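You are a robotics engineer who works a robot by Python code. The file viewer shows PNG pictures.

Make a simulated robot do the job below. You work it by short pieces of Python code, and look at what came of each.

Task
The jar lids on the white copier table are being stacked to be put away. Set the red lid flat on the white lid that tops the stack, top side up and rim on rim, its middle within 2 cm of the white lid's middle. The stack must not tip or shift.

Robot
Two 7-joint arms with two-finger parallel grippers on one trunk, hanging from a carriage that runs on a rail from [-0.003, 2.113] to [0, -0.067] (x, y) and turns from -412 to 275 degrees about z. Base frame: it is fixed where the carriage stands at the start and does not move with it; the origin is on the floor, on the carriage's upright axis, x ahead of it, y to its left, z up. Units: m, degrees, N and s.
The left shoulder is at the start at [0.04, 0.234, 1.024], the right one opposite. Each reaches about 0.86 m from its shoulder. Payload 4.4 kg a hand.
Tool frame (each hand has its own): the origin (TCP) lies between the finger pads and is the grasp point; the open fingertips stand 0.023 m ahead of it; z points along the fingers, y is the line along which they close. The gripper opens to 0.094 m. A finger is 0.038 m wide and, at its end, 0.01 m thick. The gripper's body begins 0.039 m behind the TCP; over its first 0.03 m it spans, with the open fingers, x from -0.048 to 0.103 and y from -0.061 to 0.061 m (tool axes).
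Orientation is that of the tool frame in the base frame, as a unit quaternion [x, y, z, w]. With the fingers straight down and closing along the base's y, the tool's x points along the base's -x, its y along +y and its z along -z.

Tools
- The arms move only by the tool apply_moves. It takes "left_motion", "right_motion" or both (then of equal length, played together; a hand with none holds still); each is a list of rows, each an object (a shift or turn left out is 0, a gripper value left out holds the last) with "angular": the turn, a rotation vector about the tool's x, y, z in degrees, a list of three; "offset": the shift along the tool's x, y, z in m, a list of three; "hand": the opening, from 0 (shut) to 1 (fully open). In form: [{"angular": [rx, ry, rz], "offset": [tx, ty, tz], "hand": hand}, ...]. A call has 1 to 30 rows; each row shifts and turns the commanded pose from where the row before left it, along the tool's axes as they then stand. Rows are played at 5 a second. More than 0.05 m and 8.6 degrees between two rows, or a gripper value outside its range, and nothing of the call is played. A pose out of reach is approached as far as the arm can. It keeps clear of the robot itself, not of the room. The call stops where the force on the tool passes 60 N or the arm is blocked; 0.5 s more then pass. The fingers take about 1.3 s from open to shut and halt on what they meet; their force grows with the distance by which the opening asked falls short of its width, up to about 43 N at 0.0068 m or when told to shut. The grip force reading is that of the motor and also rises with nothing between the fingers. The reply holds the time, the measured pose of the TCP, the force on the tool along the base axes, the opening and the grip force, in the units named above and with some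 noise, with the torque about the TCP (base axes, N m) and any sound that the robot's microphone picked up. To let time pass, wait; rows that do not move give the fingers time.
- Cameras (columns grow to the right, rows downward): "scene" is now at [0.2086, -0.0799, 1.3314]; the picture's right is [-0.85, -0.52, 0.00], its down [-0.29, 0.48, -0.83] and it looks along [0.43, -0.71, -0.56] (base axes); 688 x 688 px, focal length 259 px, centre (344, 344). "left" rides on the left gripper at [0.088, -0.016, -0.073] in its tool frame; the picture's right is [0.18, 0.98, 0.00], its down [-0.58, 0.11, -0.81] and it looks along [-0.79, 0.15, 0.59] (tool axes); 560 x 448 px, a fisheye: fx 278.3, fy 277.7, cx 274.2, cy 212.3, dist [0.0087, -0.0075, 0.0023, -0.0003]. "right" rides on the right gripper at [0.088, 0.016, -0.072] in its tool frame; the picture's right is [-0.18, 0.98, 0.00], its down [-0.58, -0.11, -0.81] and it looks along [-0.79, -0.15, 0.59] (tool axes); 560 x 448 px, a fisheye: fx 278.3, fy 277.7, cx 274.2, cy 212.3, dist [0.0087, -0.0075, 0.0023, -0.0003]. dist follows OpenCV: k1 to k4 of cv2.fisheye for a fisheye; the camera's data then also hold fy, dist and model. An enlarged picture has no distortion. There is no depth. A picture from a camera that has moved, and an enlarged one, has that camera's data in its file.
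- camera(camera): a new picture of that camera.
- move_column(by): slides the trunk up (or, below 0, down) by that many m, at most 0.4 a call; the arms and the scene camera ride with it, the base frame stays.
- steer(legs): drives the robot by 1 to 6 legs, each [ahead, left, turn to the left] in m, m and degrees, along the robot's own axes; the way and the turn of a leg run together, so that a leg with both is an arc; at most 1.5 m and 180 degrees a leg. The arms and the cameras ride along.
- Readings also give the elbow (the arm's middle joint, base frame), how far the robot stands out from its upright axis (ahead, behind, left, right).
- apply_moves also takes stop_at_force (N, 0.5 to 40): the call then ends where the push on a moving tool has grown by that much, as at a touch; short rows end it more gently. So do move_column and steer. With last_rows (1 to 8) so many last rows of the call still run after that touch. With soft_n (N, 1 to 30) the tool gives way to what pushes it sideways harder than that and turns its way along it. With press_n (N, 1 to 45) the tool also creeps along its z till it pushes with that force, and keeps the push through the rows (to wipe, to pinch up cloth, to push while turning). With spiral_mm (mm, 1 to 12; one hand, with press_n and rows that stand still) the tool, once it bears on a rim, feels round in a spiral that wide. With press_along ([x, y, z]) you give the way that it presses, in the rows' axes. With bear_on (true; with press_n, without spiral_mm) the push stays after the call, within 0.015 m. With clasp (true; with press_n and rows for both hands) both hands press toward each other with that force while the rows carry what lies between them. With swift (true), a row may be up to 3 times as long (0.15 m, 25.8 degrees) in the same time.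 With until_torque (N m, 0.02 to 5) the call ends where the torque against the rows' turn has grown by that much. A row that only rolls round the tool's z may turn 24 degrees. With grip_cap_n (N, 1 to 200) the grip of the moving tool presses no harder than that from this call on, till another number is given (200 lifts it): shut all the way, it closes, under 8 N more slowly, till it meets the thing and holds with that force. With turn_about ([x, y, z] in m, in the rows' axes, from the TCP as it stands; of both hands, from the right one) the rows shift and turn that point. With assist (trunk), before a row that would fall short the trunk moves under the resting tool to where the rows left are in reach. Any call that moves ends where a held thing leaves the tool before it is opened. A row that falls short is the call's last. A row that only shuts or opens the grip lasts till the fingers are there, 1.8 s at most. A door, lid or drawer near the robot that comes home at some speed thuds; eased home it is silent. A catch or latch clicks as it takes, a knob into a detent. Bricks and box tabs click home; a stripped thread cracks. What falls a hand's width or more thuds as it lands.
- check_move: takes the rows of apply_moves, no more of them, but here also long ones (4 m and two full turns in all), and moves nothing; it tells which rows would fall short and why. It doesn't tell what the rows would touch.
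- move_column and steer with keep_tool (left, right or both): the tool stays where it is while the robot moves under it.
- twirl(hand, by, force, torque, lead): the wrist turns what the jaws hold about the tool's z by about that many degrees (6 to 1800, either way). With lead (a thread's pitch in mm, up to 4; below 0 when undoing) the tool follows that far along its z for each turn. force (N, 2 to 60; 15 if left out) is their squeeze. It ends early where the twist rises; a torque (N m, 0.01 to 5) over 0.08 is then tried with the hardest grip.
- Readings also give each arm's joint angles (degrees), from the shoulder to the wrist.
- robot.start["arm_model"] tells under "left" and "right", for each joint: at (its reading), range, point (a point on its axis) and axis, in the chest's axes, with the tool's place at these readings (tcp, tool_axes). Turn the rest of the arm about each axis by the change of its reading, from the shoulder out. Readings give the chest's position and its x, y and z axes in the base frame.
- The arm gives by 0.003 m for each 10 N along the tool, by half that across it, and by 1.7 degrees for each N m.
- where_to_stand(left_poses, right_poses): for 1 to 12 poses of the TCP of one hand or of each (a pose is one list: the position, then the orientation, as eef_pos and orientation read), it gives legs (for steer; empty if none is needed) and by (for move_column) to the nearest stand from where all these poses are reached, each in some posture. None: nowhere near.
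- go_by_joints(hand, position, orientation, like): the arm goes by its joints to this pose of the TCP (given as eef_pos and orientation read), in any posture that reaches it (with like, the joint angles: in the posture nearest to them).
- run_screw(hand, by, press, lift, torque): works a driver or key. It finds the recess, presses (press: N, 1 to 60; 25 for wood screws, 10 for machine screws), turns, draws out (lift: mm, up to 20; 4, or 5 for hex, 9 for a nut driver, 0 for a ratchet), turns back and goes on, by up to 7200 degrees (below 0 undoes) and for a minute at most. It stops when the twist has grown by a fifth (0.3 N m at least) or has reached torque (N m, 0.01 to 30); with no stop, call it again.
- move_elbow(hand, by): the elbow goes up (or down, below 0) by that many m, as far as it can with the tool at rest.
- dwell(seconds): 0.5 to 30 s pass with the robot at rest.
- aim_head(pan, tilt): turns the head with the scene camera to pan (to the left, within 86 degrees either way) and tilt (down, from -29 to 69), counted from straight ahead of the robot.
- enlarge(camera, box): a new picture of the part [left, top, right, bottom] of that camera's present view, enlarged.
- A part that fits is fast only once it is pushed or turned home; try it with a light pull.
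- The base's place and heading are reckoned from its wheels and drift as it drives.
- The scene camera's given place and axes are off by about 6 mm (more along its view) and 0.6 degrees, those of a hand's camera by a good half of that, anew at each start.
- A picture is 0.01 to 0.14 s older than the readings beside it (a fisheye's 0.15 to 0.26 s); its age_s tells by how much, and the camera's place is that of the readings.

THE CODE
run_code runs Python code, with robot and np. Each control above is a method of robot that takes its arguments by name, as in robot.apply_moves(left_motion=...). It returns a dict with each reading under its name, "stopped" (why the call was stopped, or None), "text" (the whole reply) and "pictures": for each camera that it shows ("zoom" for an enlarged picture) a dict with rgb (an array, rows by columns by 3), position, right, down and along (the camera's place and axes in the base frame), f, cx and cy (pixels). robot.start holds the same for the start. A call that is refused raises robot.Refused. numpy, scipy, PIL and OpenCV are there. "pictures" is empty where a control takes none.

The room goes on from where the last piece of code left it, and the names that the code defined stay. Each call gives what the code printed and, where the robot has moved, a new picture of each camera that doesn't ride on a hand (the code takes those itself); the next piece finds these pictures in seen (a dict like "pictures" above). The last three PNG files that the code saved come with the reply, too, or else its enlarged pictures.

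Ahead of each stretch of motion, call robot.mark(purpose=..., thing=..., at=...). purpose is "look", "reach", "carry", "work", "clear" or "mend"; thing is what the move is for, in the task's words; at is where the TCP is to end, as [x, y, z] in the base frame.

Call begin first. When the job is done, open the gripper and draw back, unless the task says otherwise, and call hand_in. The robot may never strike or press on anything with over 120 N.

Request:
begin()

```text
The code runs in /workdir/runs/start0.
time: 0.0
left_eef_pos: [0.4485, -0.0284, 0.9417]
left_orientation: [0.001, 1.0, -0.001, 0.0]
left_contact_force: [-0.3, 0.0, 0.6]
left_moment: [-0.01, 0.02, 0.03]
left_width: 0.0942
left_grip_force: 0.1
left_joint angles: [79.4, 9.4, -64.5, 101.8, 83.9, -115.2, 88.7]
left_elbow: [0.4107, 0.2643, 0.9681]
right_eef_pos: [0.3957, -0.4834, 0.9671]
right_orientation: [0.0, 1.0, -0.001, 0.0]
right_contact_force: [0.2, 0.0, 0.7]
right_moment: [0.0, 0.01, -0.01]
right_width: 0.0937
right_grip_force: 0.0
right_joint angles: [49.0, 78.9, -25.3, 111.7, 92.0, -115.2, 28.9]
right_elbow: [0.1249, -0.5996, 0.9906]
trunk travel left (down, up): [-0.241, 0.529]
robot x, y, heading: [0.0006, 0.0022, -0.3]
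stands out: [0.5, 0.094, 0.334, 0.673]
chest position: [0.0006, -0.0, 1.0252]
chest axes: [[1.0, 0.0, 0.0], [0.0, 1.0, 0.0], [0.0, 0.0, 1.0]]
head pan, tilt: [-58.7, 33.8]
at 0 s; pictures: scene
```

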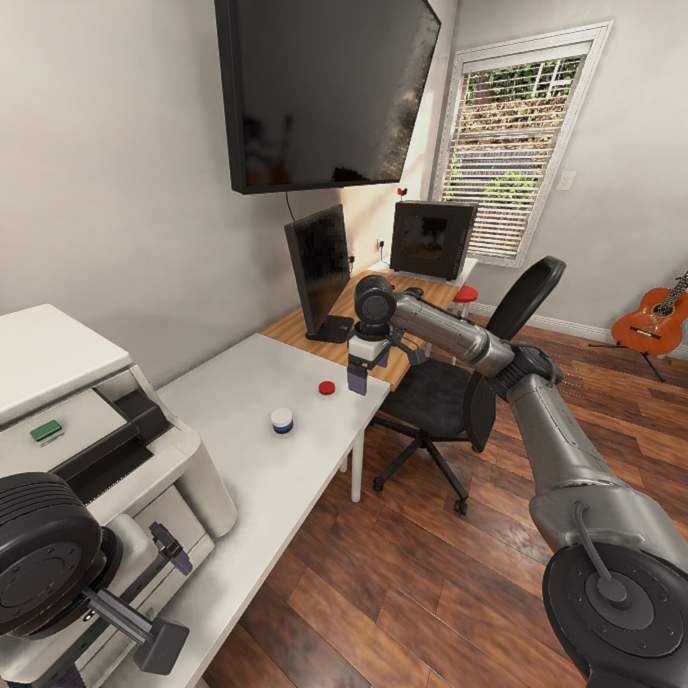

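```python
from PIL import Image
import json
print(robot.start.keys())
print(robot.start['text'])
print(robot.start['arm_model'])
def save(p,name): Image.fromarray(p['rgb']).save(name)
def info(p): return {k:(np.round(v,4).tolist() if not isinstance(v,str) else v) for k,v in p.items() if k!='rgb'}
S0=robot.start['pictures']['scene']; print(info(S0))
r=robot.enlarge(camera='scene',box=[250,355,360,465]); Z0=r['pictures']['zoom']; print(info(Z0)); save(Z0,'z0.png')
r=robot.camera(camera='right'); R0=r['pictures']['right']; print(info(R0)); save(R0,'r0.png')
r=robot.camera(camera='left'); L0=r['pictures']['left']; print(info(L0)); save(L0,'l0.png')
```

```text
dict_keys(['stopped', 'text', 'time', 'left_eef_pos', 'left_orientation', 'left_contact_force', 'left_moment', 'left_width', 'left_grip_force', 'left_joint angles', 'left_elbow', 'right_eef_pos', 'right_orientation', 'right_contact_force', 'right_moment', 'right_width', 'right_grip_force', 'right_joint angles', 'right_elbow', 'trunk travel left (down, up)', 'robot x, y, heading', 'stands out', 'chest position', 'chest axes', 'head pan, tilt', 'pictures', 'arm_model'])
time: 0.0
left_eef_pos: [0.4485, -0.0284, 0.9417]
left_orientation: [0.001, 1.0, -0.001, 0.0]
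left_contact_force: [-0.3, 0.0, 0.6]
left_moment: [-0.01, 0.02, 0.03]
left_width: 0.0942
left_grip_force: 0.1
left_joint angles: [79.4, 9.4, -64.5, 101.8, 83.9, -115.2, 88.7]
left_elbow: [0.4107, 0.2643, 0.9681]
right_eef_pos: [0.3957, -0.4834, 0.9671]
right_orientation: [0.0, 1.0, -0.001, 0.0]
right_contact_force: [0.2, 0.0, 0.7]
right_moment: [0.0, 0.01, -0.01]
right_width: 0.0937
right_grip_force: 0.0
right_joint angles: [49.0, 78.9, -25.3, 111.7, 92.0, -115.2, 28.9]
right_elbow: [0.1249, -0.5996, 0.9906]
trunk travel left (down, up): [-0.241, 0.529]
robot x, y, heading: [0.0006, 0.0022, -0.3]
stands out: [0.5, 0.094, 0.334, 0.673]
chest position: [0.0006, -0.0, 1.0252]
chest axes: [[1.0, 0.0, 0.0], [0.0, 1.0, 0.0], [0.0, 0.0, 1.0]]
head pan, tilt: [-58.7, 33.8]
{'left': {'at': [79.38, 9.35, -64.49, 101.81, 83.87, -115.17, 88.73], 'range': [[-66.0, 170.0], [-23.0, 147.0], [-147.0, 147.0], [2.0, 144.0], [-164.0, 164.0], [-115.0, 115.0], [-172.0, 172.0]], 'point': [[0.04, 0.1614, 0.0], [0.04, 0.2344, 0.0], [0.149, 0.2526, -0.0204], [0.4102, 0.2674, -0.0557], [0.4434, 0.1724, -0.0144], [0.4479, -0.0279, 0.0797], [0.4479, -0.0279, 0.0247]], 'axis': [[0.0, -1.0, 0.0], [0.1842, 0.0, 0.9829], [-0.9698, -0.1625, 0.1818], [-0.0975, -0.425, -0.8999], [-0.0202, 0.9049, -0.4251], [-0.9998, -0.0223, 0.0001], [0.0001, -0.0002, 1.0]], 'slides': [False, False, False, False, False, False, False], 'tcp': [0.4479, -0.0279, -0.0823], 'tool_axes': [[-1.0, -0.0002, 0.0001], [-0.0002, 1.0, 0.0002], [-0.0001, 0.0002, -1.0]]}, 'right': {'at': [48.97, 78.88, -25.29, 111.67, 91.99, -115.17, 28.93], 'range': [[-66.0, 170.0], [-23.0, 147.0], [-147.0, 147.0], [2.0, 144.0], [-164.0, 164.0], [-115.0, 115.0], [-172.0, 172.0]], 'point': [[0.04, -0.1614, 0.0], [0.04, -0.2343, 0.0], [0.0563, -0.3446, -0.0142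], [0.1229, -0.5992, -0.0347], [0.2201, -0.5811, 0.0106], [0.3954, -0.484, 0.1046], [0.3954, -0.484, 0.0496]], 'axis': [[0.0, -1.0, 0.0], [-0.6565, 0.0, -0.7543], [0.1455, -0.9812, -0.1266], [-0.3888, -0.1744, 0.9047], [0.7918, 0.4388, 0.4249], [0.4843, -0.8749, 0.0012], [0.0002, -0.0012, -1.0]], 'slides': [False, False, False, False, False, False, False], 'tcp': [0.3954, -0.4842, -0.0574], 'tool_axes': [[-1.0, -0.0007, -0.0002], [-0.0007, 1.0, -0.0012], [0.0002, -0.0012, -1.0]]}}
{'position': [0.2086, -0.0799, 1.3314], 'right': [-0.8545, -0.5195, 0.0], 'down': [-0.2893, 0.4758, -0.8306], 'along': [0.4315, -0.7097, -0.5569], 'f': 258.6, 'cx': 344.0, 'cy': 344.0, 'age_s': 0.126}
{'position': [0.2086, -0.0799, 1.3314], 'right': [-0.8545, -0.5195, 0.0], 'down': [-0.2893, 0.4758, -0.8306], 'along': [0.4315, -0.7097, -0.5569], 'f': 1617.7, 'cx': 587.9, 'cy': -68.8, 'age_s': 0.126}
{'position': [0.3077, -0.468, 1.0393], 'right': [0.184, 0.9829, -0.0019], 'down': [0.5799, -0.107, 0.8077], 'along': [0.7936, -0.1497, -0.5898], 'f': 278.3, 'cx': 274.2, 'cy': 212.3, 'fy': 277.7, 'dist': [0.0087, -0.0075, 0.0023, -0.0003], 'model': 'fisheye', 'age_s': 0.238}
{'position': [0.3603, -0.0434, 1.014], 'right': [-0.1836, 0.983, 0.0], 'down': [0.5813, 0.1085, 0.8064], 'along': [0.7927, 0.1481, -0.5913], 'f': 278.3, 'cx': 274.2, 'cy': 212.3, 'fy': 277.7, 'dist': [0.0087, -0.0075, 0.0023, -0.0003], 'model': 'fisheye', 'age_s': 0.229}
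at 0 s; pictures: z0.png, r0.png, l0.png
```

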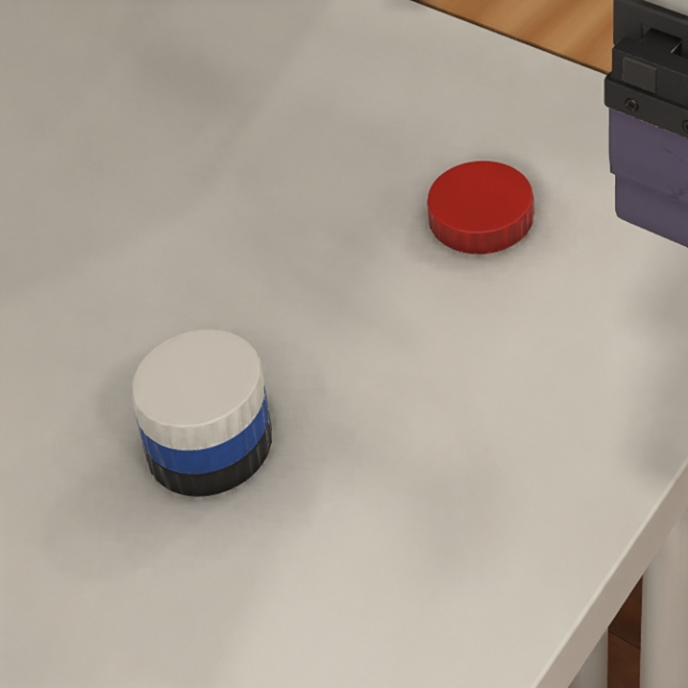

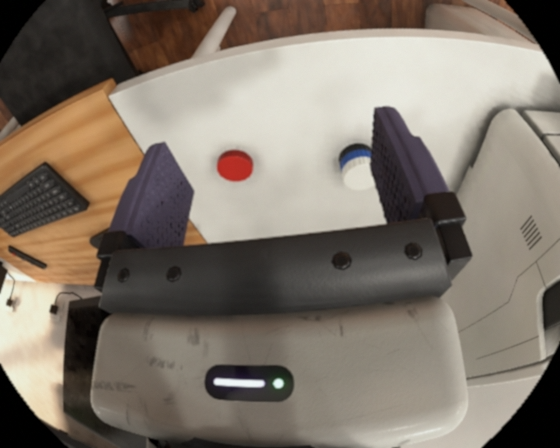

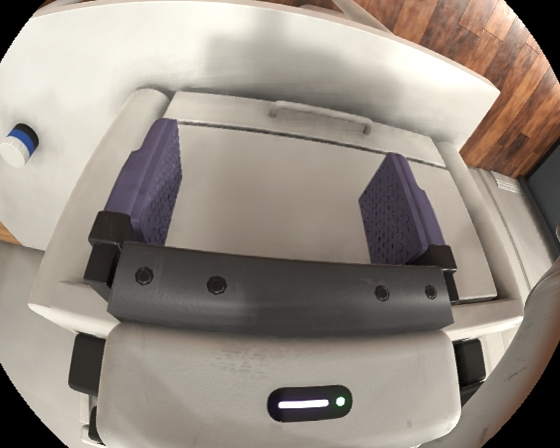

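```python
r=robot.enlarge(camera='right',box=[195,125,275,205]); ZR_red=r['pictures']['zoom']; print(info(ZR_red)); save(ZR_red,'a.png')
r=robot.enlarge(camera='right',box=[320,125,400,205]); ZR_st=r['pictures']['zoom']; print(info(ZR_st)); save(ZR_st,'b.png')
r=robot.enlarge(camera='left',box=[0,110,70,180]); ZL_st=r['pictures']['zoom']; print(info(ZL_st)); save(ZL_st,'c.png')
```

```text
{'position': [0.3077, -0.468, 1.0393], 'right': [0.184, 0.9829, -0.0019], 'down': [0.5799, -0.107, 0.8077], 'along': [0.7936, -0.1497, -0.5898], 'f': 1817.3, 'cx': 552.2, 'cy': 607.2, 'age_s': 0.238}
{'position': [0.3077, -0.468, 1.0393], 'right': [0.184, 0.9829, -0.0019], 'down': [0.5799, -0.107, 0.8077], 'along': [0.7936, -0.1497, -0.5898], 'f': 1663.7, 'cx': -276.3, 'cy': 592.8, 'age_s': 0.238}
{'position': [0.3603, -0.0434, 1.014], 'right': [-0.1836, 0.983, 0.0], 'down': [0.5813, 0.1085, 0.8064], 'along': [0.7927, 0.1481, -0.5913], 'f': 773.0, 'cx': 1257.8, 'cy': 570.3, 'age_s': 0.229}
at 0 s; pictures: a.png, b.png, c.png
```

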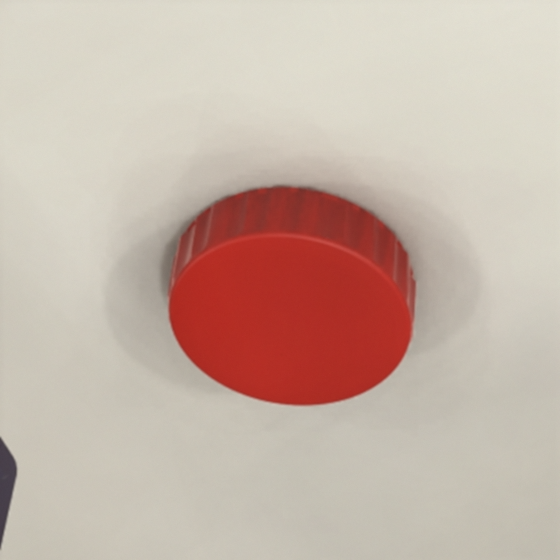

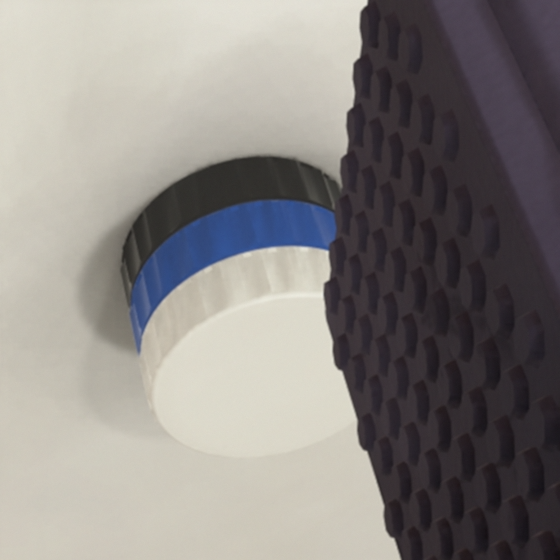

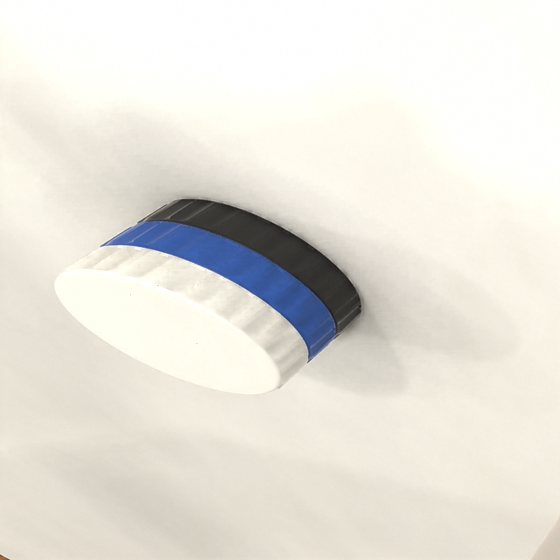

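```python
import cv2
def ray(p,u,v):
    if p.get('model')=='fisheye':
        K=np.array([[p['f'],0,p['cx']],[0,p['fy'],p['cy']],[0,0,1]])
        x,y=cv2.fisheye.undistortPoints(np.array([[[u,v]]],float),K,np.array(p['dist'],float))[0,0]
    else:
        x=(u-p['cx'])/p['f']; y=(v-p['cy'])/p.get('fy',p['f'])
    d=x*np.array(p['right'])+y*np.array(p['down'])+np.array(p['along'])
    return np.array(p['position'],float),d/np.linalg.norm(d)
def tri(rs):
    A=np.zeros((3,3));b=np.zeros(3)
    for o,d in rs:
        M=np.eye(3)-np.outer(d,d);A+=M;b+=M@o
    X=np.linalg.solve(A,b)
    return X,[np.linalg.norm(np.cross(X-o,d)) for o,d in rs]
def proj(p,X):
    X=np.atleast_2d(X)-np.array(p['position'])
    c=np.stack([X@np.array(p['right']),X@np.array(p['down']),X@np.array(p['along'])],1)
    if p.get('model')=='fisheye':
        K=np.array([[p['f'],0,p['cx']],[0,p['fy'],p['cy']],[0,0,1]])
        return cv2.fisheye.projectPoints(c[None],np.zeros(3),np.zeros(3),K,np.array(p['dist'],float))[0][0]
    return np.stack([p['cx']+p['f']*c[:,0]/c[:,2],p['cy']+p.get('fy',p['f'])*c[:,1]/c[:,2]],1)
def onz(p,u,v,z):
    o,d=ray(p,u,v); return o+d*(z-o[2])/d[2]
print(tri([ray(Z0,481,197),ray(ZR_red,291,320)]))
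print(tri([ray(Z0,198,378),ray(ZR_st,268,375),ray(ZL_st,167,331)]))
print(tri([ray(Z0,198,378),ray(ZL_st,167,331)]))
print(tri([ray(ZR_st,268,375),ray(ZL_st,167,331)]))
r=robot.enlarge(camera='scene',box=[307,368,347,408]); ZS_red=r['pictures']['zoom']; print(info(ZS_red)); save(ZS_red,'a.png')
r=robot.enlarge(camera='scene',box=[262,401,302,441]); ZS_st=r['pictures']['zoom']; print(info(ZS_st)); save(ZS_st,'b.png')
```

```text
(array([ 0.57480713, -0.57632941,  0.75534159]), [np.float64(0.0002809713719546889), np.float64(0.00028097137195479604)])
(array([ 0.60149253, -0.39820721,  0.77841552]), [np.float64(0.0008062989511759562), np.float64(0.001531399337318836), np.float64(0.0021529415959422814)])
(array([ 0.6016395 , -0.39788244,  0.77942564]), [np.float64(0.0014245449609709324), np.float64(0.0014245449609706742)])
(array([ 0.60205306, -0.39800914,  0.77829905]), [np.float64(0.0018104612412256408), np.float64(0.0018104612412253873)])
{'position': [0.2086, -0.0799, 1.3314], 'right': [-0.8545, -0.5195, 0.0], 'down': [-0.2893, 0.4758, -0.8306], 'along': [0.4315, -0.7097, -0.5569], 'f': 4138.3, 'cx': 616.0, 'cy': -360.0, 'age_s': 0.126}
{'position': [0.2086, -0.0799, 1.3314], 'right': [-0.8545, -0.5195, 0.0], 'down': [-0.2893, 0.4758, -0.8306], 'along': [0.4315, -0.7097, -0.5569], 'f': 4138.3, 'cx': 1336.0, 'cy': -888.0, 'age_s': 0.126}
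at 0 s; pictures: a.png, b.png
```

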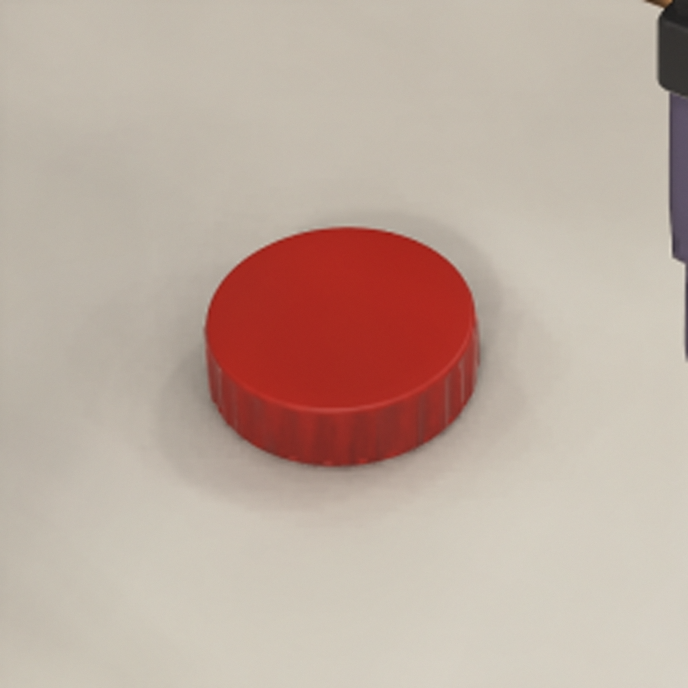

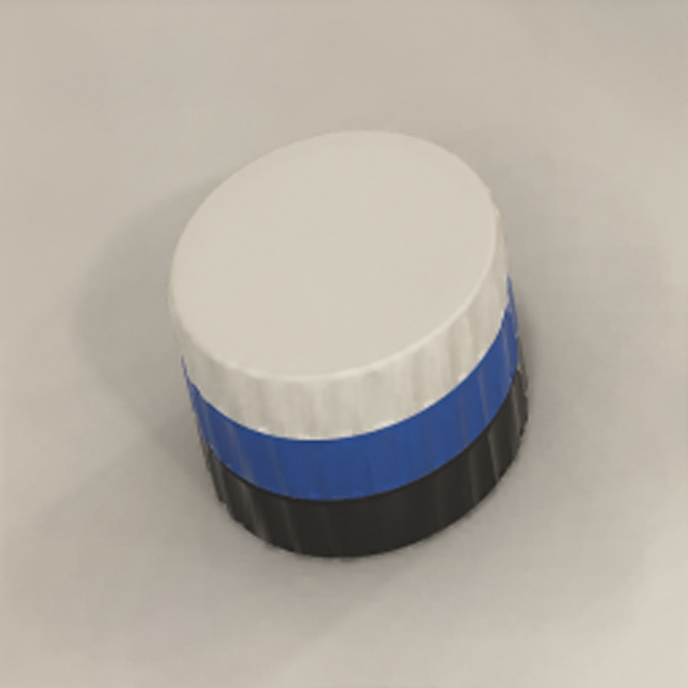

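```python
from scipy.optimize import least_squares
def circ(p,pts,z):
    P=np.array([onz(p,u,v,z)[:2] for u,v in pts])
    A=np.c_[2*P,np.ones(len(P))]; s=np.linalg.lstsq(A,(P**2).sum(1),rcond=None)[0]
    R=np.sqrt(s[2]+s[0]**2+s[1]**2)
    return np.round(s[:2],4),round(R,4),round(float(np.std(np.linalg.norm(P-s[:2],axis=1))),5)
def zfit(p,pts,c,R,z0):
    f=lambda z:[np.linalg.norm(onz(p,u,v,z[0])[:2]-c)-R for u,v in pts]
    return least_squares(f,[z0]).x[0]
st_S=[(170,290),(185,228),(230,175),(290,141),(360,130),(430,146),(480,185),(497,230),(480,287),(430,337),(370,367),(300,378),(230,366),(185,333)]
red_S=[(206,325),(225,275),(280,237),(345,227),(410,240),(460,275),(475,315),(455,365),(400,399),(335,410),(270,400),(220,366)]
red_R=[(169,308),(185,268),(225,241),(280,233),(340,249),(390,283),(412,325),(398,370),(355,397),(300,405),(240,392),(188,355)]
st_L=[(54,285),(75,268),(120,272),(180,290),(240,325),(275,362),(277,385),(250,394),(200,384),(140,361),(85,326)]
for z in (0.775,0.7785,0.782):
    c,R,e=circ(ZS_st,st_S,z); print('stackS',z,c,R,e,'L',circ(ZL_st,st_L,z), 'bottom',zfit(ZS_st,[(335,558),(280,549),(400,549)],c,R+0.0008,z-0.04),zfit(ZS_st,[(315,439)],c,R+0.0008,z-0.015),zfit(ZS_st,[(325,500)],c,R+0.0008,z-0.03))
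for z in (0.745,0.748,0.751,0.755):
    c,R,e=circ(ZS_red,red_S,z); c2,R2,e2=circ(ZR_red,red_R,z)
    print('red',z,c,R,e,zfit(ZS_red,[(335,465)],c,R+0.0005,z-0.015),c2,R2,e2,zfit(ZR_red,[(285,187)],c2,R2+0.0005,z-0.015))
```

```text
stackS 0.775 [ 0.6046 -0.4007] 0.0272 0.00033 L (array([ 0.6095, -0.404 ]), np.float64(0.0283), 0.00079) bottom 0.7294439386704463 0.7609024546610196 0.7450473124989931
stackS 0.7785 [ 0.6021 -0.3986] 0.027 0.00033 L (array([ 0.6059, -0.3987]), np.float64(0.0278), 0.00078) bottom 0.7332940914946863 0.7645535432712931 0.7488010683032458
stackS 0.782 [ 0.5996 -0.3966] 0.0269 0.00033 L (array([ 0.6022, -0.3934]), np.float64(0.0274), 0.00076) bottom 0.7371725559541566 0.7682246162205049 0.7525743046071601
red 0.745 [ 0.5821 -0.5855] 0.0273 0.00032 0.7307230359876837 [ 0.5862 -0.5809] 0.0271 0.00036 0.7306058463992046
red 0.748 [ 0.5802 -0.5829] 0.0272 0.00032 0.7338442786132507 [ 0.5833 -0.5797] 0.0268 0.00035 0.7338115755818555
red 0.751 [ 0.5783 -0.5803] 0.027 0.00032 0.7368651200717552 [ 0.5805 -0.5786] 0.0265 0.00035 0.7368808578261888
red 0.755 [ 0.5757 -0.5769] 0.0269 0.00032 0.7410379033908429 [ 0.5767 -0.577 ] 0.0262 0.00034 0.741195181577442
at 0 s; pictures: none, as the robot has not moved
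```

```python
from scipy.spatial.transform import Rotation as Rot
last=robot.start
Rd=Rot.from_quat([0,1,0,0])
def rows_for(pts,p0=None,R0_=None,hand=None):
    p=np.array(last['right_eef_pos'] if p0 is None else p0,float)
    R=Rd if R0_ is None else R0_
    rows=[]
    for i,q in enumerate(pts):
        row={'offset':R.inv().apply(np.array(q)-p).tolist()}
        if hand is not None: row['hand']=float(hand[i] if np.ndim(hand) else hand)
        rows.append(row); p=np.array(q)
    return rows
r=robot.check_move(right_motion=rows_for([[0.581,-0.580,0.82],[0.581,-0.580,0.761],[0.581,-0.580,0.83],[0.602,-0.398,0.83],[0.602,-0.398,0.805],[0.602,-0.398,0.88]]))
print(r['text'])
```

```text
every row is in reach
at 0 s; pictures: scene
```

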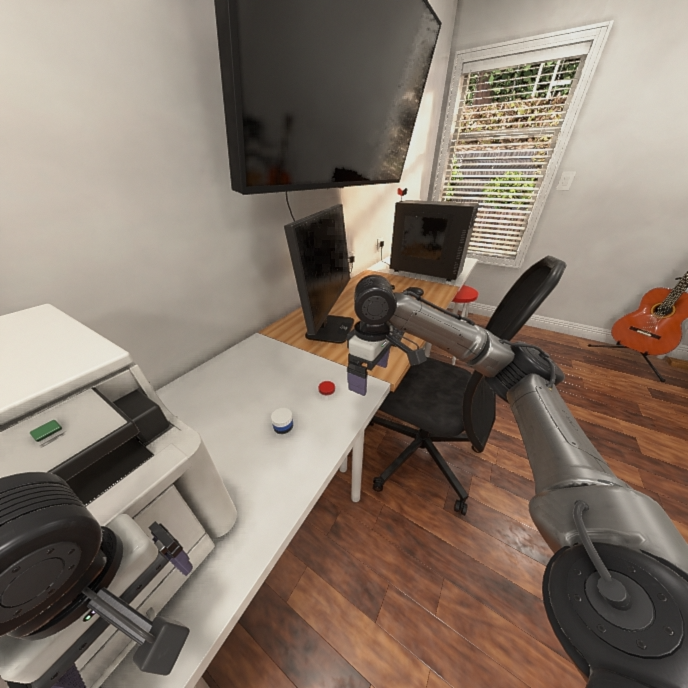

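```python
def bez(P,n):
    P=[np.array(p,float) for p in P]
    def at(t):
        Q=P
        while len(Q)>1: Q=[(1-t)*a+t*b for a,b in zip(Q[:-1],Q[1:])]
        return Q[0]
    T=np.linspace(0,1,400); C=np.array([at(t) for t in T])
    s=np.r_[0,np.cumsum(np.linalg.norm(np.diff(C,axis=0),axis=1))]; s/=s[-1]
    u=0.5-0.5*np.cos(np.pi*np.arange(1,n+1)/n)
    return [at(np.interp(x,s,T)) for x in u]
def show(r):
    print({k:r[k] for k in ('stopped','time','right_eef_pos','right_orientation','right_contact_force','right_moment','right_width','right_grip_force','right_joint angles','chest position') if k in r})
tgt=[0.581,-0.580,0.805]
robot.mark(purpose='reach',thing='red lid',at=tgt)
pts=bez([last['right_eef_pos'],[0.565,-0.572,0.91],tgt],12)
last=robot.apply_moves(right_motion=rows_for(pts)); show(last)
cmd=np.array(tgt)
r=robot.camera(camera='right'); R1=r['pictures']['right']; print(info(R1)); save(R1,'r1.png')
c=proj(R1,[0.581,-0.580,0.745])[0]; print(c)
r=robot.enlarge(camera='right',box=[int(c[0]-85),int(max(0,c[1]-85)),int(c[0]+85),int(max(0,c[1]-85))+170]); ZR1=r['pictures']['zoom']; print(info(ZR1)); save(ZR1,'a.png')
```

```text
{'stopped': None, 'time': 2.9, 'right_eef_pos': [0.58, -0.58, 0.8046], 'right_orientation': [-0.001, 1.0, -0.001, 0.0], 'right_contact_force': [-0.2, -0.3, 0.2], 'right_moment': [-0.02, -0.01, 0.01], 'right_width': 0.0937, 'right_grip_force': 0.0, 'right_joint angles': [64.4, 55.2, -50.9, 57.4, 68.3, -96.6, -4.1], 'chest position': [0.0007, -0.0, 1.0254]}
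{'position': [0.4935, -0.5631, 0.8783], 'right': [0.1833, 0.9831, -0.0013], 'down': [0.5819, -0.1074, 0.8062], 'along': [0.7923, -0.1485, -0.5917], 'f': 278.3, 'cx': 274.2, 'cy': 212.3, 'fy': 277.7, 'dist': [0.0087, -0.0075, 0.0023, -0.0003], 'model': 'fisheye', 'age_s': 0.209}
[273.48664835 115.46582687]
{'position': [0.4935, -0.5631, 0.8783], 'right': [0.1833, 0.9831, -0.0013], 'down': [0.5819, -0.1074, 0.8062], 'along': [0.7923, -0.1485, -0.5917], 'f': 741.5, 'cx': 283.9, 'cy': 592.7, 'age_s': 0.209}
at 3 s; pictures: scene, r1.png, a.png
```

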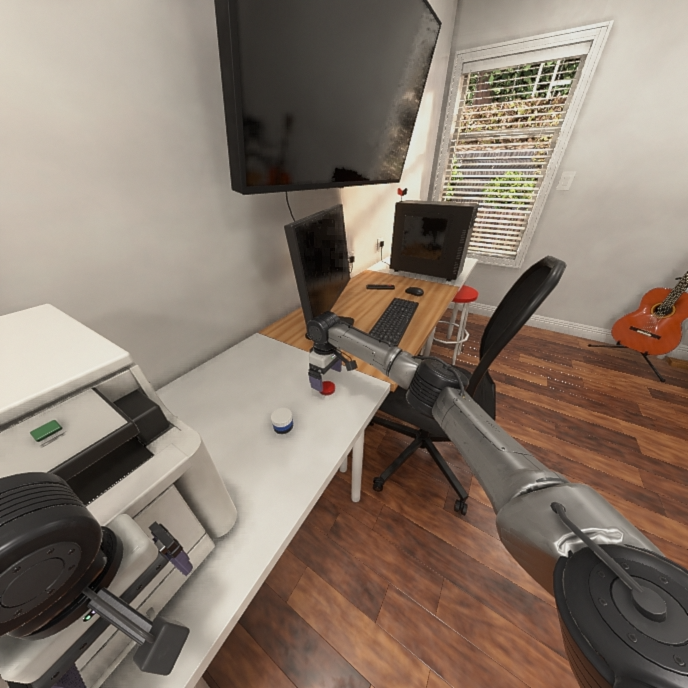

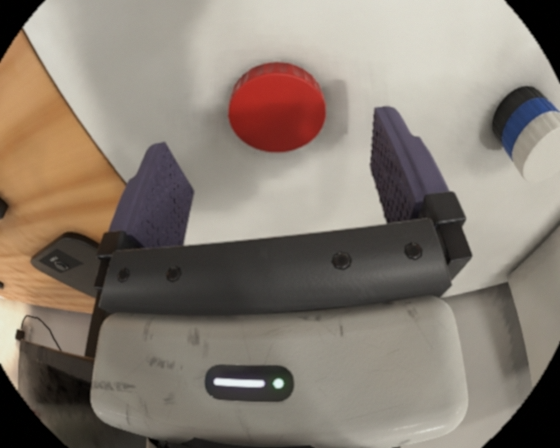

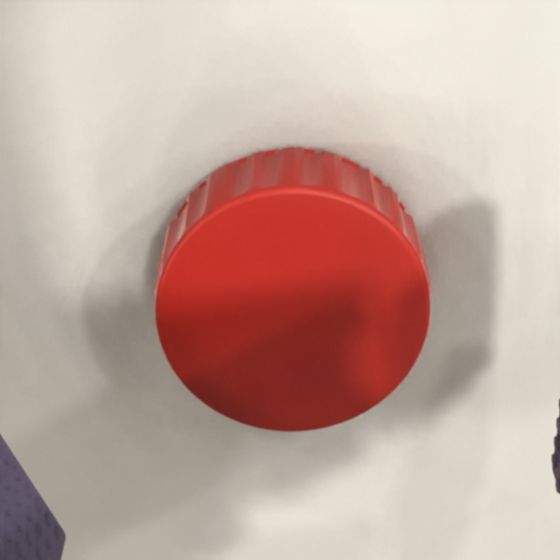

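```python
red_R1=[(156,308),(170,255),(215,208),(290,188),(360,204),(412,250),(430,308),(414,365),(365,413),(292,431),(222,413),(172,365)]
for z in (0.745,0.748,0.750,0.752,0.755):
    c,R,e=circ(ZR1,red_R1,z); c2,R2,e2=circ(ZR_red,red_R,z)
    print('red',z,c,R,e,round(zfit(ZR1,[(293,148)],c,R+0.0005,z-0.015),4),'| far',c2,R2,'| scene',circ(ZS_red,red_S,z)[:2])
r=robot.enlarge(camera='scene',box=[295,345,355,405]); ZS1=r['pictures']['zoom']
im=ZS1['rgb'].copy()
p=np.array(last['right_eef_pos'])
for s in (1,-1):
    for dx in (-0.019,0,0.019):
        for dy in (0.047,0.057):
            u=proj(ZS1,p+[dx,s*dy,-0.023])[0]; cv2.circle(im,(int(u[0]),int(u[1])),3,(0,255,0),-1)
Image.fromarray(im).save('b.png')
im=cv2.resize(R1['rgb'],None,fx=2,fy=2)
for s in (1,-1):
    for dx in (-0.019,0,0.019):
        for dy in (0.047,0.057):
            u=proj(R1,p+[dx,s*dy,-0.023])[0]*2; cv2.circle(im,(int(u[0]),int(u[1])),3,(0,255,0),-1)
Image.fromarray(im).save('c.png')
```

```text
red 0.745 [ 0.5822 -0.578 ] 0.0276 0.00016 0.731 | far [ 0.5862 -0.5809] 0.0271 | scene (array([ 0.5821, -0.5855]), np.float64(0.0273))
red 0.748 [ 0.5802 -0.5776] 0.027 0.00016 0.7344 | far [ 0.5833 -0.5797] 0.0268 | scene (array([ 0.5802, -0.5829]), np.float64(0.0272))
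red 0.75 [ 0.5789 -0.5774] 0.0266 0.00016 0.7366 | far [ 0.5814 -0.579 ] 0.0266 | scene (array([ 0.5789, -0.5812]), np.float64(0.0271))
red 0.752 [ 0.5776 -0.5772] 0.0262 0.00016 0.7388 | far [ 0.5795 -0.5782] 0.0264 | scene (array([ 0.5777, -0.5795]), np.float64(0.027))
red 0.755 [ 0.5756 -0.5769] 0.0255 0.00015 0.7419 | far [ 0.5767 -0.577 ] 0.0262 | scene (array([ 0.5757, -0.5769]), np.float64(0.0269))
at 3 s; pictures: b.png, c.png
```

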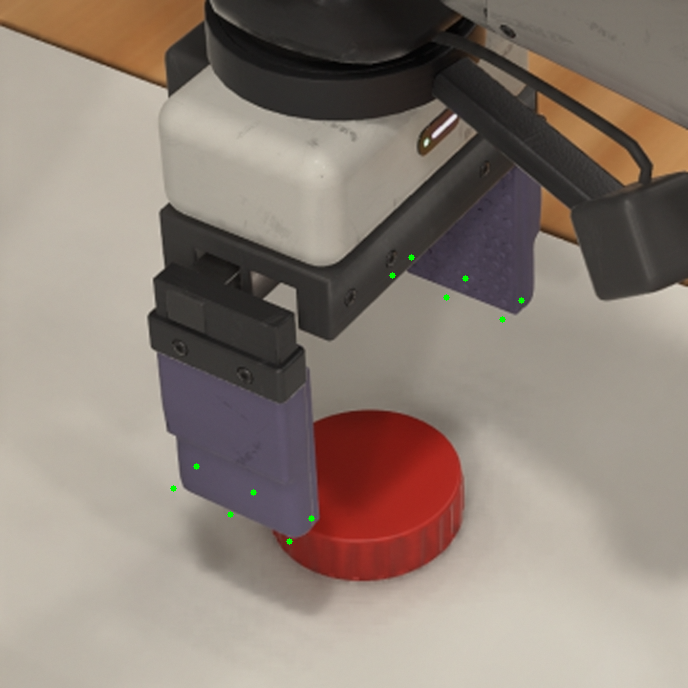

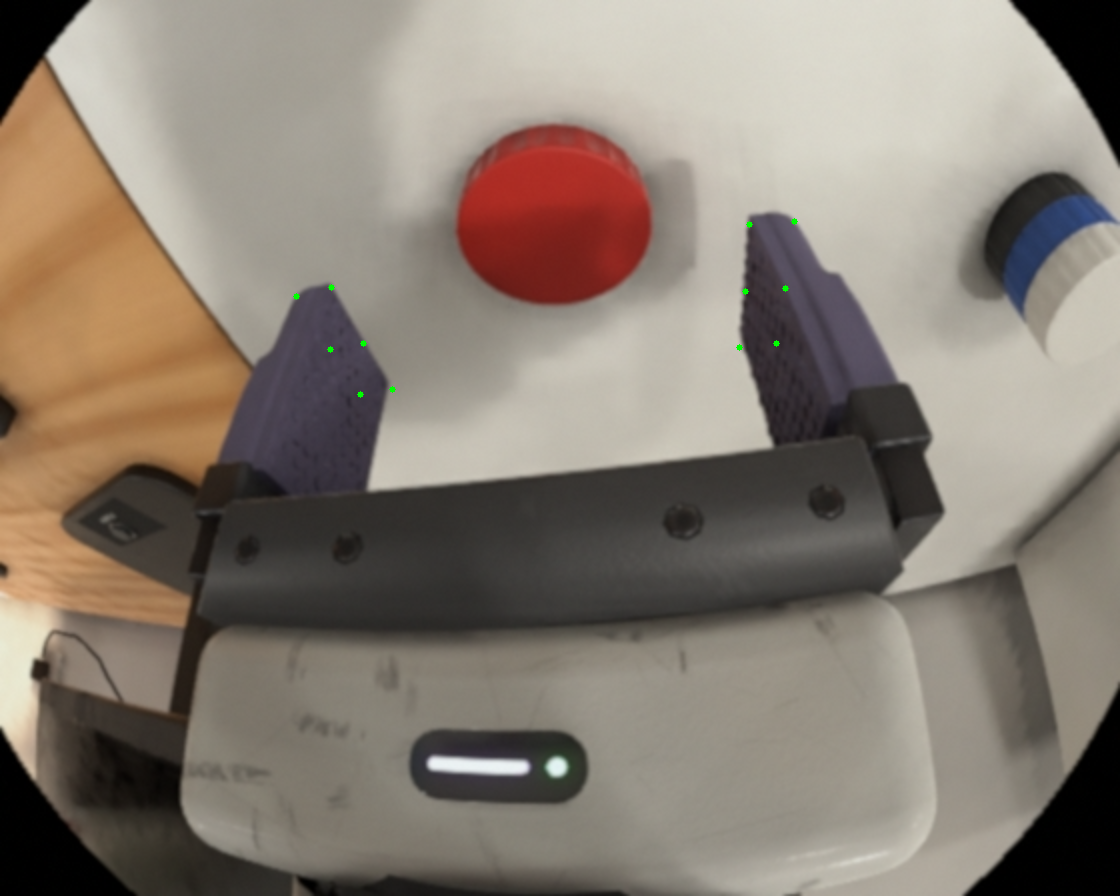

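```python
tgt=np.array([0.5805,-0.5776,0.7618])
robot.mark(purpose='reach',thing='red lid',at=tgt.tolist())
pts=bez([cmd,[tgt[0],tgt[1],0.79],tgt],6)
last=robot.apply_moves(right_motion=rows_for(pts,p0=cmd,hand=np.linspace(0.96,0.76,6)),stop_at_force=5); show(last)
cmd=tgt
if last['stopped'] is None:
    last=robot.apply_moves(right_motion=[{'hand':0.0}],grip_cap_n=15); show(last); print(last['text'])
r=robot.camera(camera='right'); R2=r['pictures']['right']; save(R2,'r2.png')
r=robot.enlarge(camera='scene',box=[297,355,357,415]); ZS2=r['pictures']['zoom']; save(ZS2,'b.png')
```

```text
{'stopped': "stopped in row 6 (right hand): the force on the tool changed by as much as was asked; the commanded pose now lies on the row's line, as far along as the tool got", 'time': 5.6, 'right_eef_pos': [0.5804, -0.5778, 0.7623], 'right_orientation': [0.0, 1.0, 0.0, 0.0], 'right_contact_force': [0.7, -1.1, 0.4], 'right_moment': [0.02, -0.02, -0.03], 'right_width': 0.071, 'right_grip_force': 0.1, 'right_joint angles': [60.5, 54.2, -50.7, 56.0, 67.9, -92.3, -4.4], 'chest position': [0.0006, -0.0001, 1.0254]}
at 6 s; pictures: scene, r2.png, b.png
```

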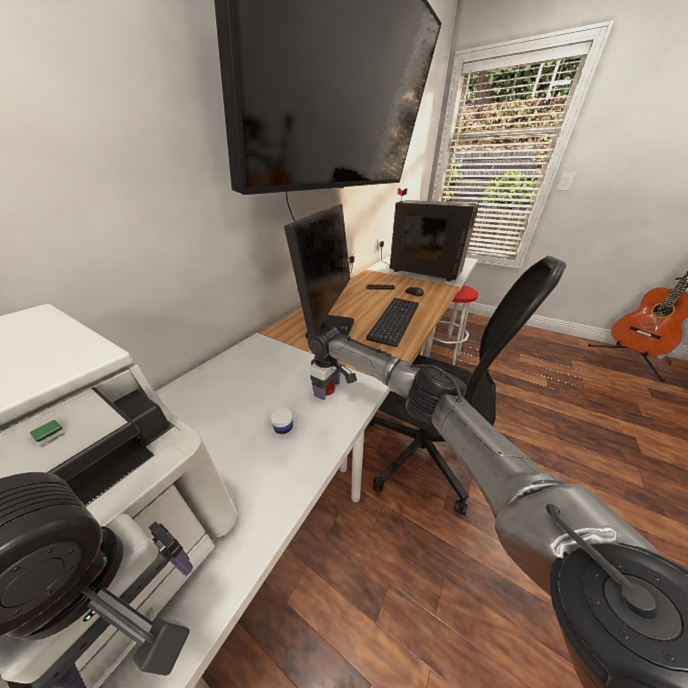

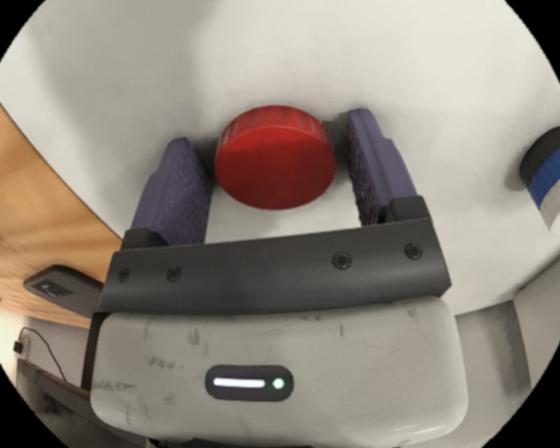

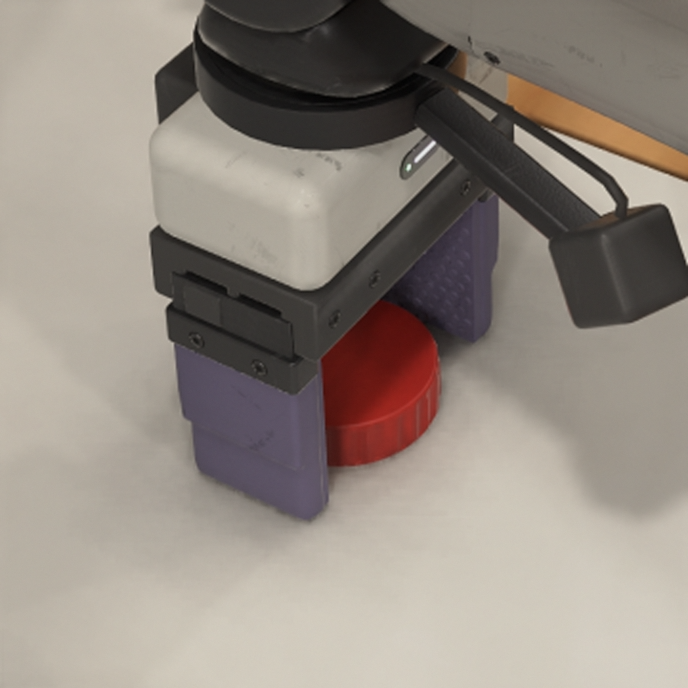

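```python
print(last['text'])
r=robot.enlarge(camera='right',box=[165,50,385,270]); ZR2=r['pictures']['zoom']; print(info(ZR2)); save(ZR2,'a.png')
```

```text
time: 5.6
left_eef_pos: [0.4485, -0.0284, 0.9416]
left_orientation: [0.001, 1.0, -0.001, 0.0]
left_contact_force: [0.8, -0.2, -0.2]
left_moment: [-0.01, 0.02, 0.0]
left_width: 0.0942
left_grip_force: 0.0
left_joint angles: [79.4, 9.4, -64.5, 101.8, 83.8, -115.2, 88.7]
left_elbow: [0.4107, 0.2643, 0.9681]
right_eef_pos: [0.5804, -0.5778, 0.7623]
right_orientation: [0.0, 1.0, 0.0, 0.0]
right_contact_force: [0.7, -1.1, 0.4]
right_moment: [0.02, -0.02, -0.03]
right_width: 0.071
right_grip_force: 0.1
right_joint angles: [60.5, 54.2, -50.7, 56.0, 67.9, -92.3, -4.4]
right_elbow: [0.2559, -0.5231, 0.9249]
right joints allow a turn about the tool's z of: [180.0, -170.0]
trunk travel left (down, up): [-0.241, 0.529]
robot x, y, heading: [0.0006, 0.0022, -0.3]
stands out: [0.628, 0.094, 0.334, 0.627]
chest position: [0.0006, -0.0001, 1.0254]
chest axes: [[1.0, 0.0, 0.0], [0.0, 1.0, 0.0], [0.0, 0.0, 1.0]]
head pan, tilt: [-58.7, 33.8]
stopped in row 6 (right hand): the force on the tool changed by as much as was asked; the commanded pose now lies on the row's line, as far along as the tool got
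{'position': [0.4921, -0.5618, 0.8356], 'right': [0.1837, 0.983, -0.0023], 'down': [0.5826, -0.107, 0.8056], 'along': [0.7917, -0.1493, -0.5923], 'f': 589.1, 'cx': 277.5, 'cy': 421.5, 'age_s': 0.214}
at 6 s; pictures: a.png
```

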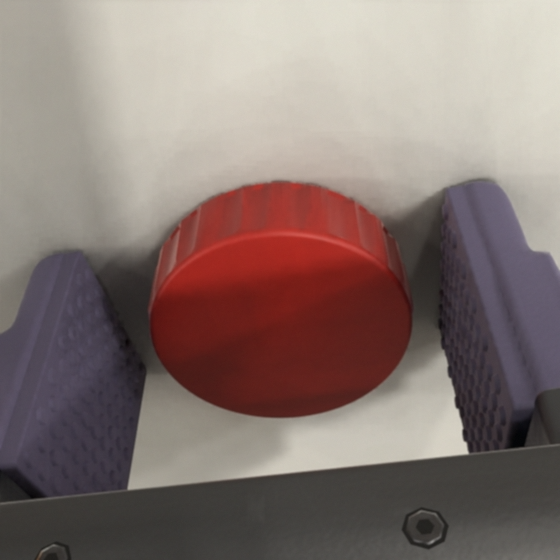

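```python
def red_outline(p):
    im=p['rgb'].astype(float)
    m=((im[...,0]-np.maximum(im[...,1],im[...,2]))>45).astype(np.uint8)
    cs,_=cv2.findContours(m,cv2.RETR_EXTERNAL,cv2.CHAIN_APPROX_NONE)
    return max(cs,key=cv2.contourArea)[:,0,:].astype(float)
o2=red_outline(ZR2); o1=red_outline(ZR1); o0=red_outline(ZR_red)
t2=o2[o2[:,1]>325][::5]; t1=o1[o1[:,1]>315][::5]; t0=o0[o0[:,1]>330][::5]
b2=o2[o2[:,1]<205][::5]; b1=o1[o1[:,1]<175][::5]
for z in (0.748,0.750,0.751,0.752,0.754):
    a=circ(ZR2,t2,z); b=circ(ZR1,t1,z)
    print(z,a,round(zfit(ZR2,b2,a[0],a[1],z-0.015),4),b,round(zfit(ZR1,b1,b[0],b[1],z-0.015),4),circ(ZR_red,t0,z))
im=ZR2['rgb'].copy(); p=np.array(last['right_eef_pos'])
for s in (1,-1):
    for dx in (-0.019,0,0.019):
        for dy in (0.0355,0.0455):
            u=proj(ZR2,p+[dx,s*dy,-0.023])[0]; cv2.circle(im,(int(u[0]),int(u[1])),2,(0,255,0),-1)
Image.fromarray(im).save('a.png')
```

```text
0.748 (array([ 0.5802, -0.5778]), np.float64(0.0262), 0.00091) 0.7323 (array([ 0.5799, -0.5777]), np.float64(0.0271), 7e-05) 0.7339 (array([ 0.583 , -0.5799]), np.float64(0.0269), 0.00013)
0.75 (array([ 0.5782, -0.5774]), np.float64(0.0256), 0.00088) 0.7346 (array([ 0.5786, -0.5775]), np.float64(0.0266), 7e-05) 0.7358 (array([ 0.5811, -0.5791]), np.float64(0.0267), 0.00013)
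0.751 (array([ 0.5772, -0.5772]), np.float64(0.0253), 0.00087) 0.7358 (array([ 0.5779, -0.5774]), np.float64(0.0264), 7e-05) 0.737 (array([ 0.5801, -0.5787]), np.float64(0.0266), 0.00013)
0.752 (array([ 0.5762, -0.577 ]), np.float64(0.025), 0.00086) 0.737 (array([ 0.5772, -0.5773]), np.float64(0.0262), 7e-05) 0.7383 (array([ 0.5792, -0.5783]), np.float64(0.0266), 0.00013)
0.754 (array([ 0.5742, -0.5767]), np.float64(0.0244), 0.00084) 0.7393 (array([ 0.5759, -0.577 ]), np.float64(0.0258), 7e-05) 0.7405 (array([ 0.5773, -0.5776]), np.float64(0.0264), 0.00012)
at 6 s; pictures: a.png
```

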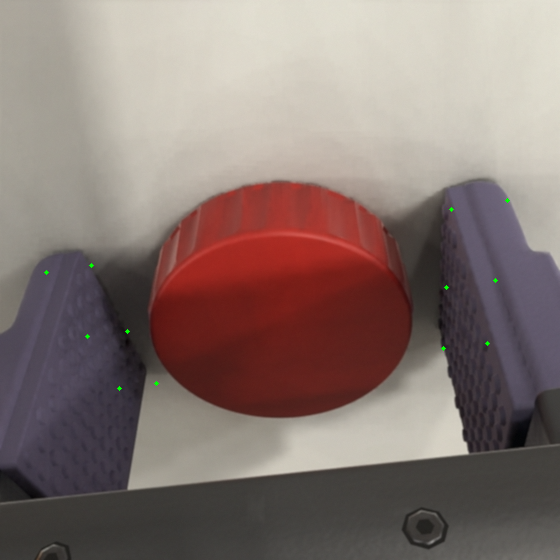

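```python
cmd=np.array(last['right_eef_pos'])+[0,0,0.003]
robot.mark(purpose='reach',thing='red lid',at=cmd.tolist())
last=robot.apply_moves(right_motion=[{'offset':[0,0,-0.003],'hand':0.70},{'hand':0.0}],grip_cap_n=15); show(last)
r=robot.enlarge(camera='right',box=[165,50,385,270]); ZR3=r['pictures']['zoom']; print(info(ZR3)); save(ZR3,'a.png')
r=robot.enlarge(camera='scene',box=[297,355,357,415]); ZS3=r['pictures']['zoom']; save(ZS3,'b.png')
```

```text
{'stopped': None, 'time': 7.6, 'right_eef_pos': [0.581, -0.5784, 0.7664], 'right_orientation': [0.0, 1.0, 0.0, 0.0], 'right_contact_force': [-0.4, -0.6, -0.4], 'right_moment': [-0.02, -0.02, 0.03], 'right_width': 0.0522, 'right_grip_force': 12.5, 'right_joint angles': [60.8, 54.2, -50.6, 55.9, 67.9, -92.6, -4.5], 'chest position': [0.0006, -0.0, 1.0254]}
{'position': [0.4928, -0.561, 0.839], 'right': [0.1849, 0.9828, -0.0001], 'down': [0.582, -0.1093, 0.8058], 'along': [0.7919, -0.149, -0.5922], 'f': 589.1, 'cx': 277.5, 'cy': 421.5, 'age_s': 0.227}
at 8 s; pictures: scene, a.png, b.png
```

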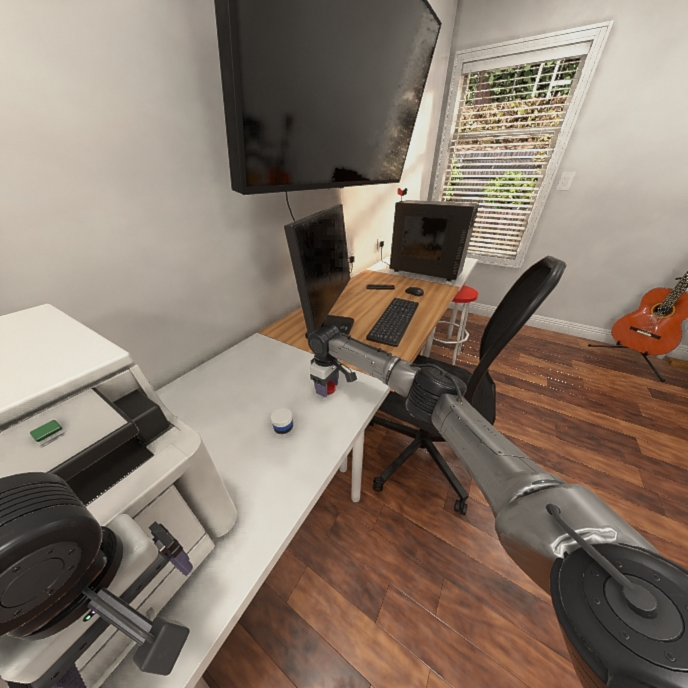

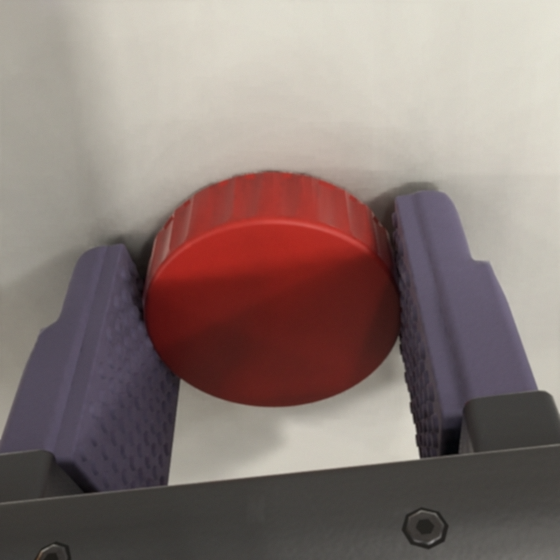

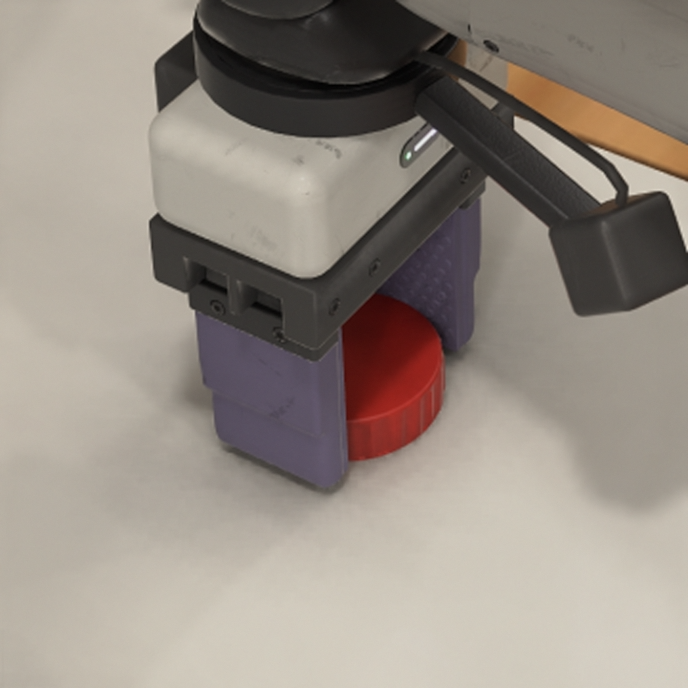

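```python
zg=last['right_eef_pos'][2]
cmd=np.array([0.5807,-0.578,0.766])
tgt=np.array([0.603,-0.396,0.836])
robot.mark(purpose='carry',thing='red lid',at=tgt.tolist())
pts=bez([cmd,[cmd[0],cmd[1],0.865],[0.602,-0.41,0.89],tgt],14)
last=robot.apply_moves(right_motion=rows_for(pts,p0=cmd)); show(last); cmd=tgt
r=robot.camera(camera='right'); R4=r['pictures']['right']; save(R4,'r4.png')
r=robot.enlarge(camera='right',box=[165,20,385,240]); ZR4=r['pictures']['zoom']; print(info(ZR4)); save(ZR4,'a.png')
r=robot.enlarge(camera='scene',box=[252,383,312,443]); ZS4=r['pictures']['zoom']; print(info(ZS4)); save(ZS4,'b.png')
```

```text
{'stopped': None, 'time': 10.9, 'right_eef_pos': [0.602, -0.3974, 0.8346], 'right_orientation': [0.0, 1.0, 0.0, 0.0], 'right_contact_force': [-0.1, -0.4, 0.3], 'right_moment': [-0.03, 0.03, 0.01], 'right_width': 0.0522, 'right_grip_force': 12.7, 'right_joint angles': [67.0, 47.6, -55.1, 77.4, 70.8, -103.0, 22.8], 'chest position': [0.0006, -0.0001, 1.0251]}
{'position': [0.5148, -0.38, 0.9092], 'right': [0.1833, 0.983, -0.0011], 'down': [0.5821, -0.1076, 0.806], 'along': [0.7922, -0.1484, -0.5919], 'f': 554.0, 'cx': 277.5, 'cy': 496.0, 'age_s': 0.215}
{'position': [0.2085, -0.08, 1.3313], 'right': [-0.8545, -0.5195, 0.0001], 'down': [-0.2893, 0.4758, -0.8306], 'along': [0.4315, -0.7098, -0.5568], 'f': 2965.8, 'cx': 1054.9, 'cy': -447.2, 'age_s': 0.136}
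at 11 s; pictures: scene, r4.png, a.png, b.png
```

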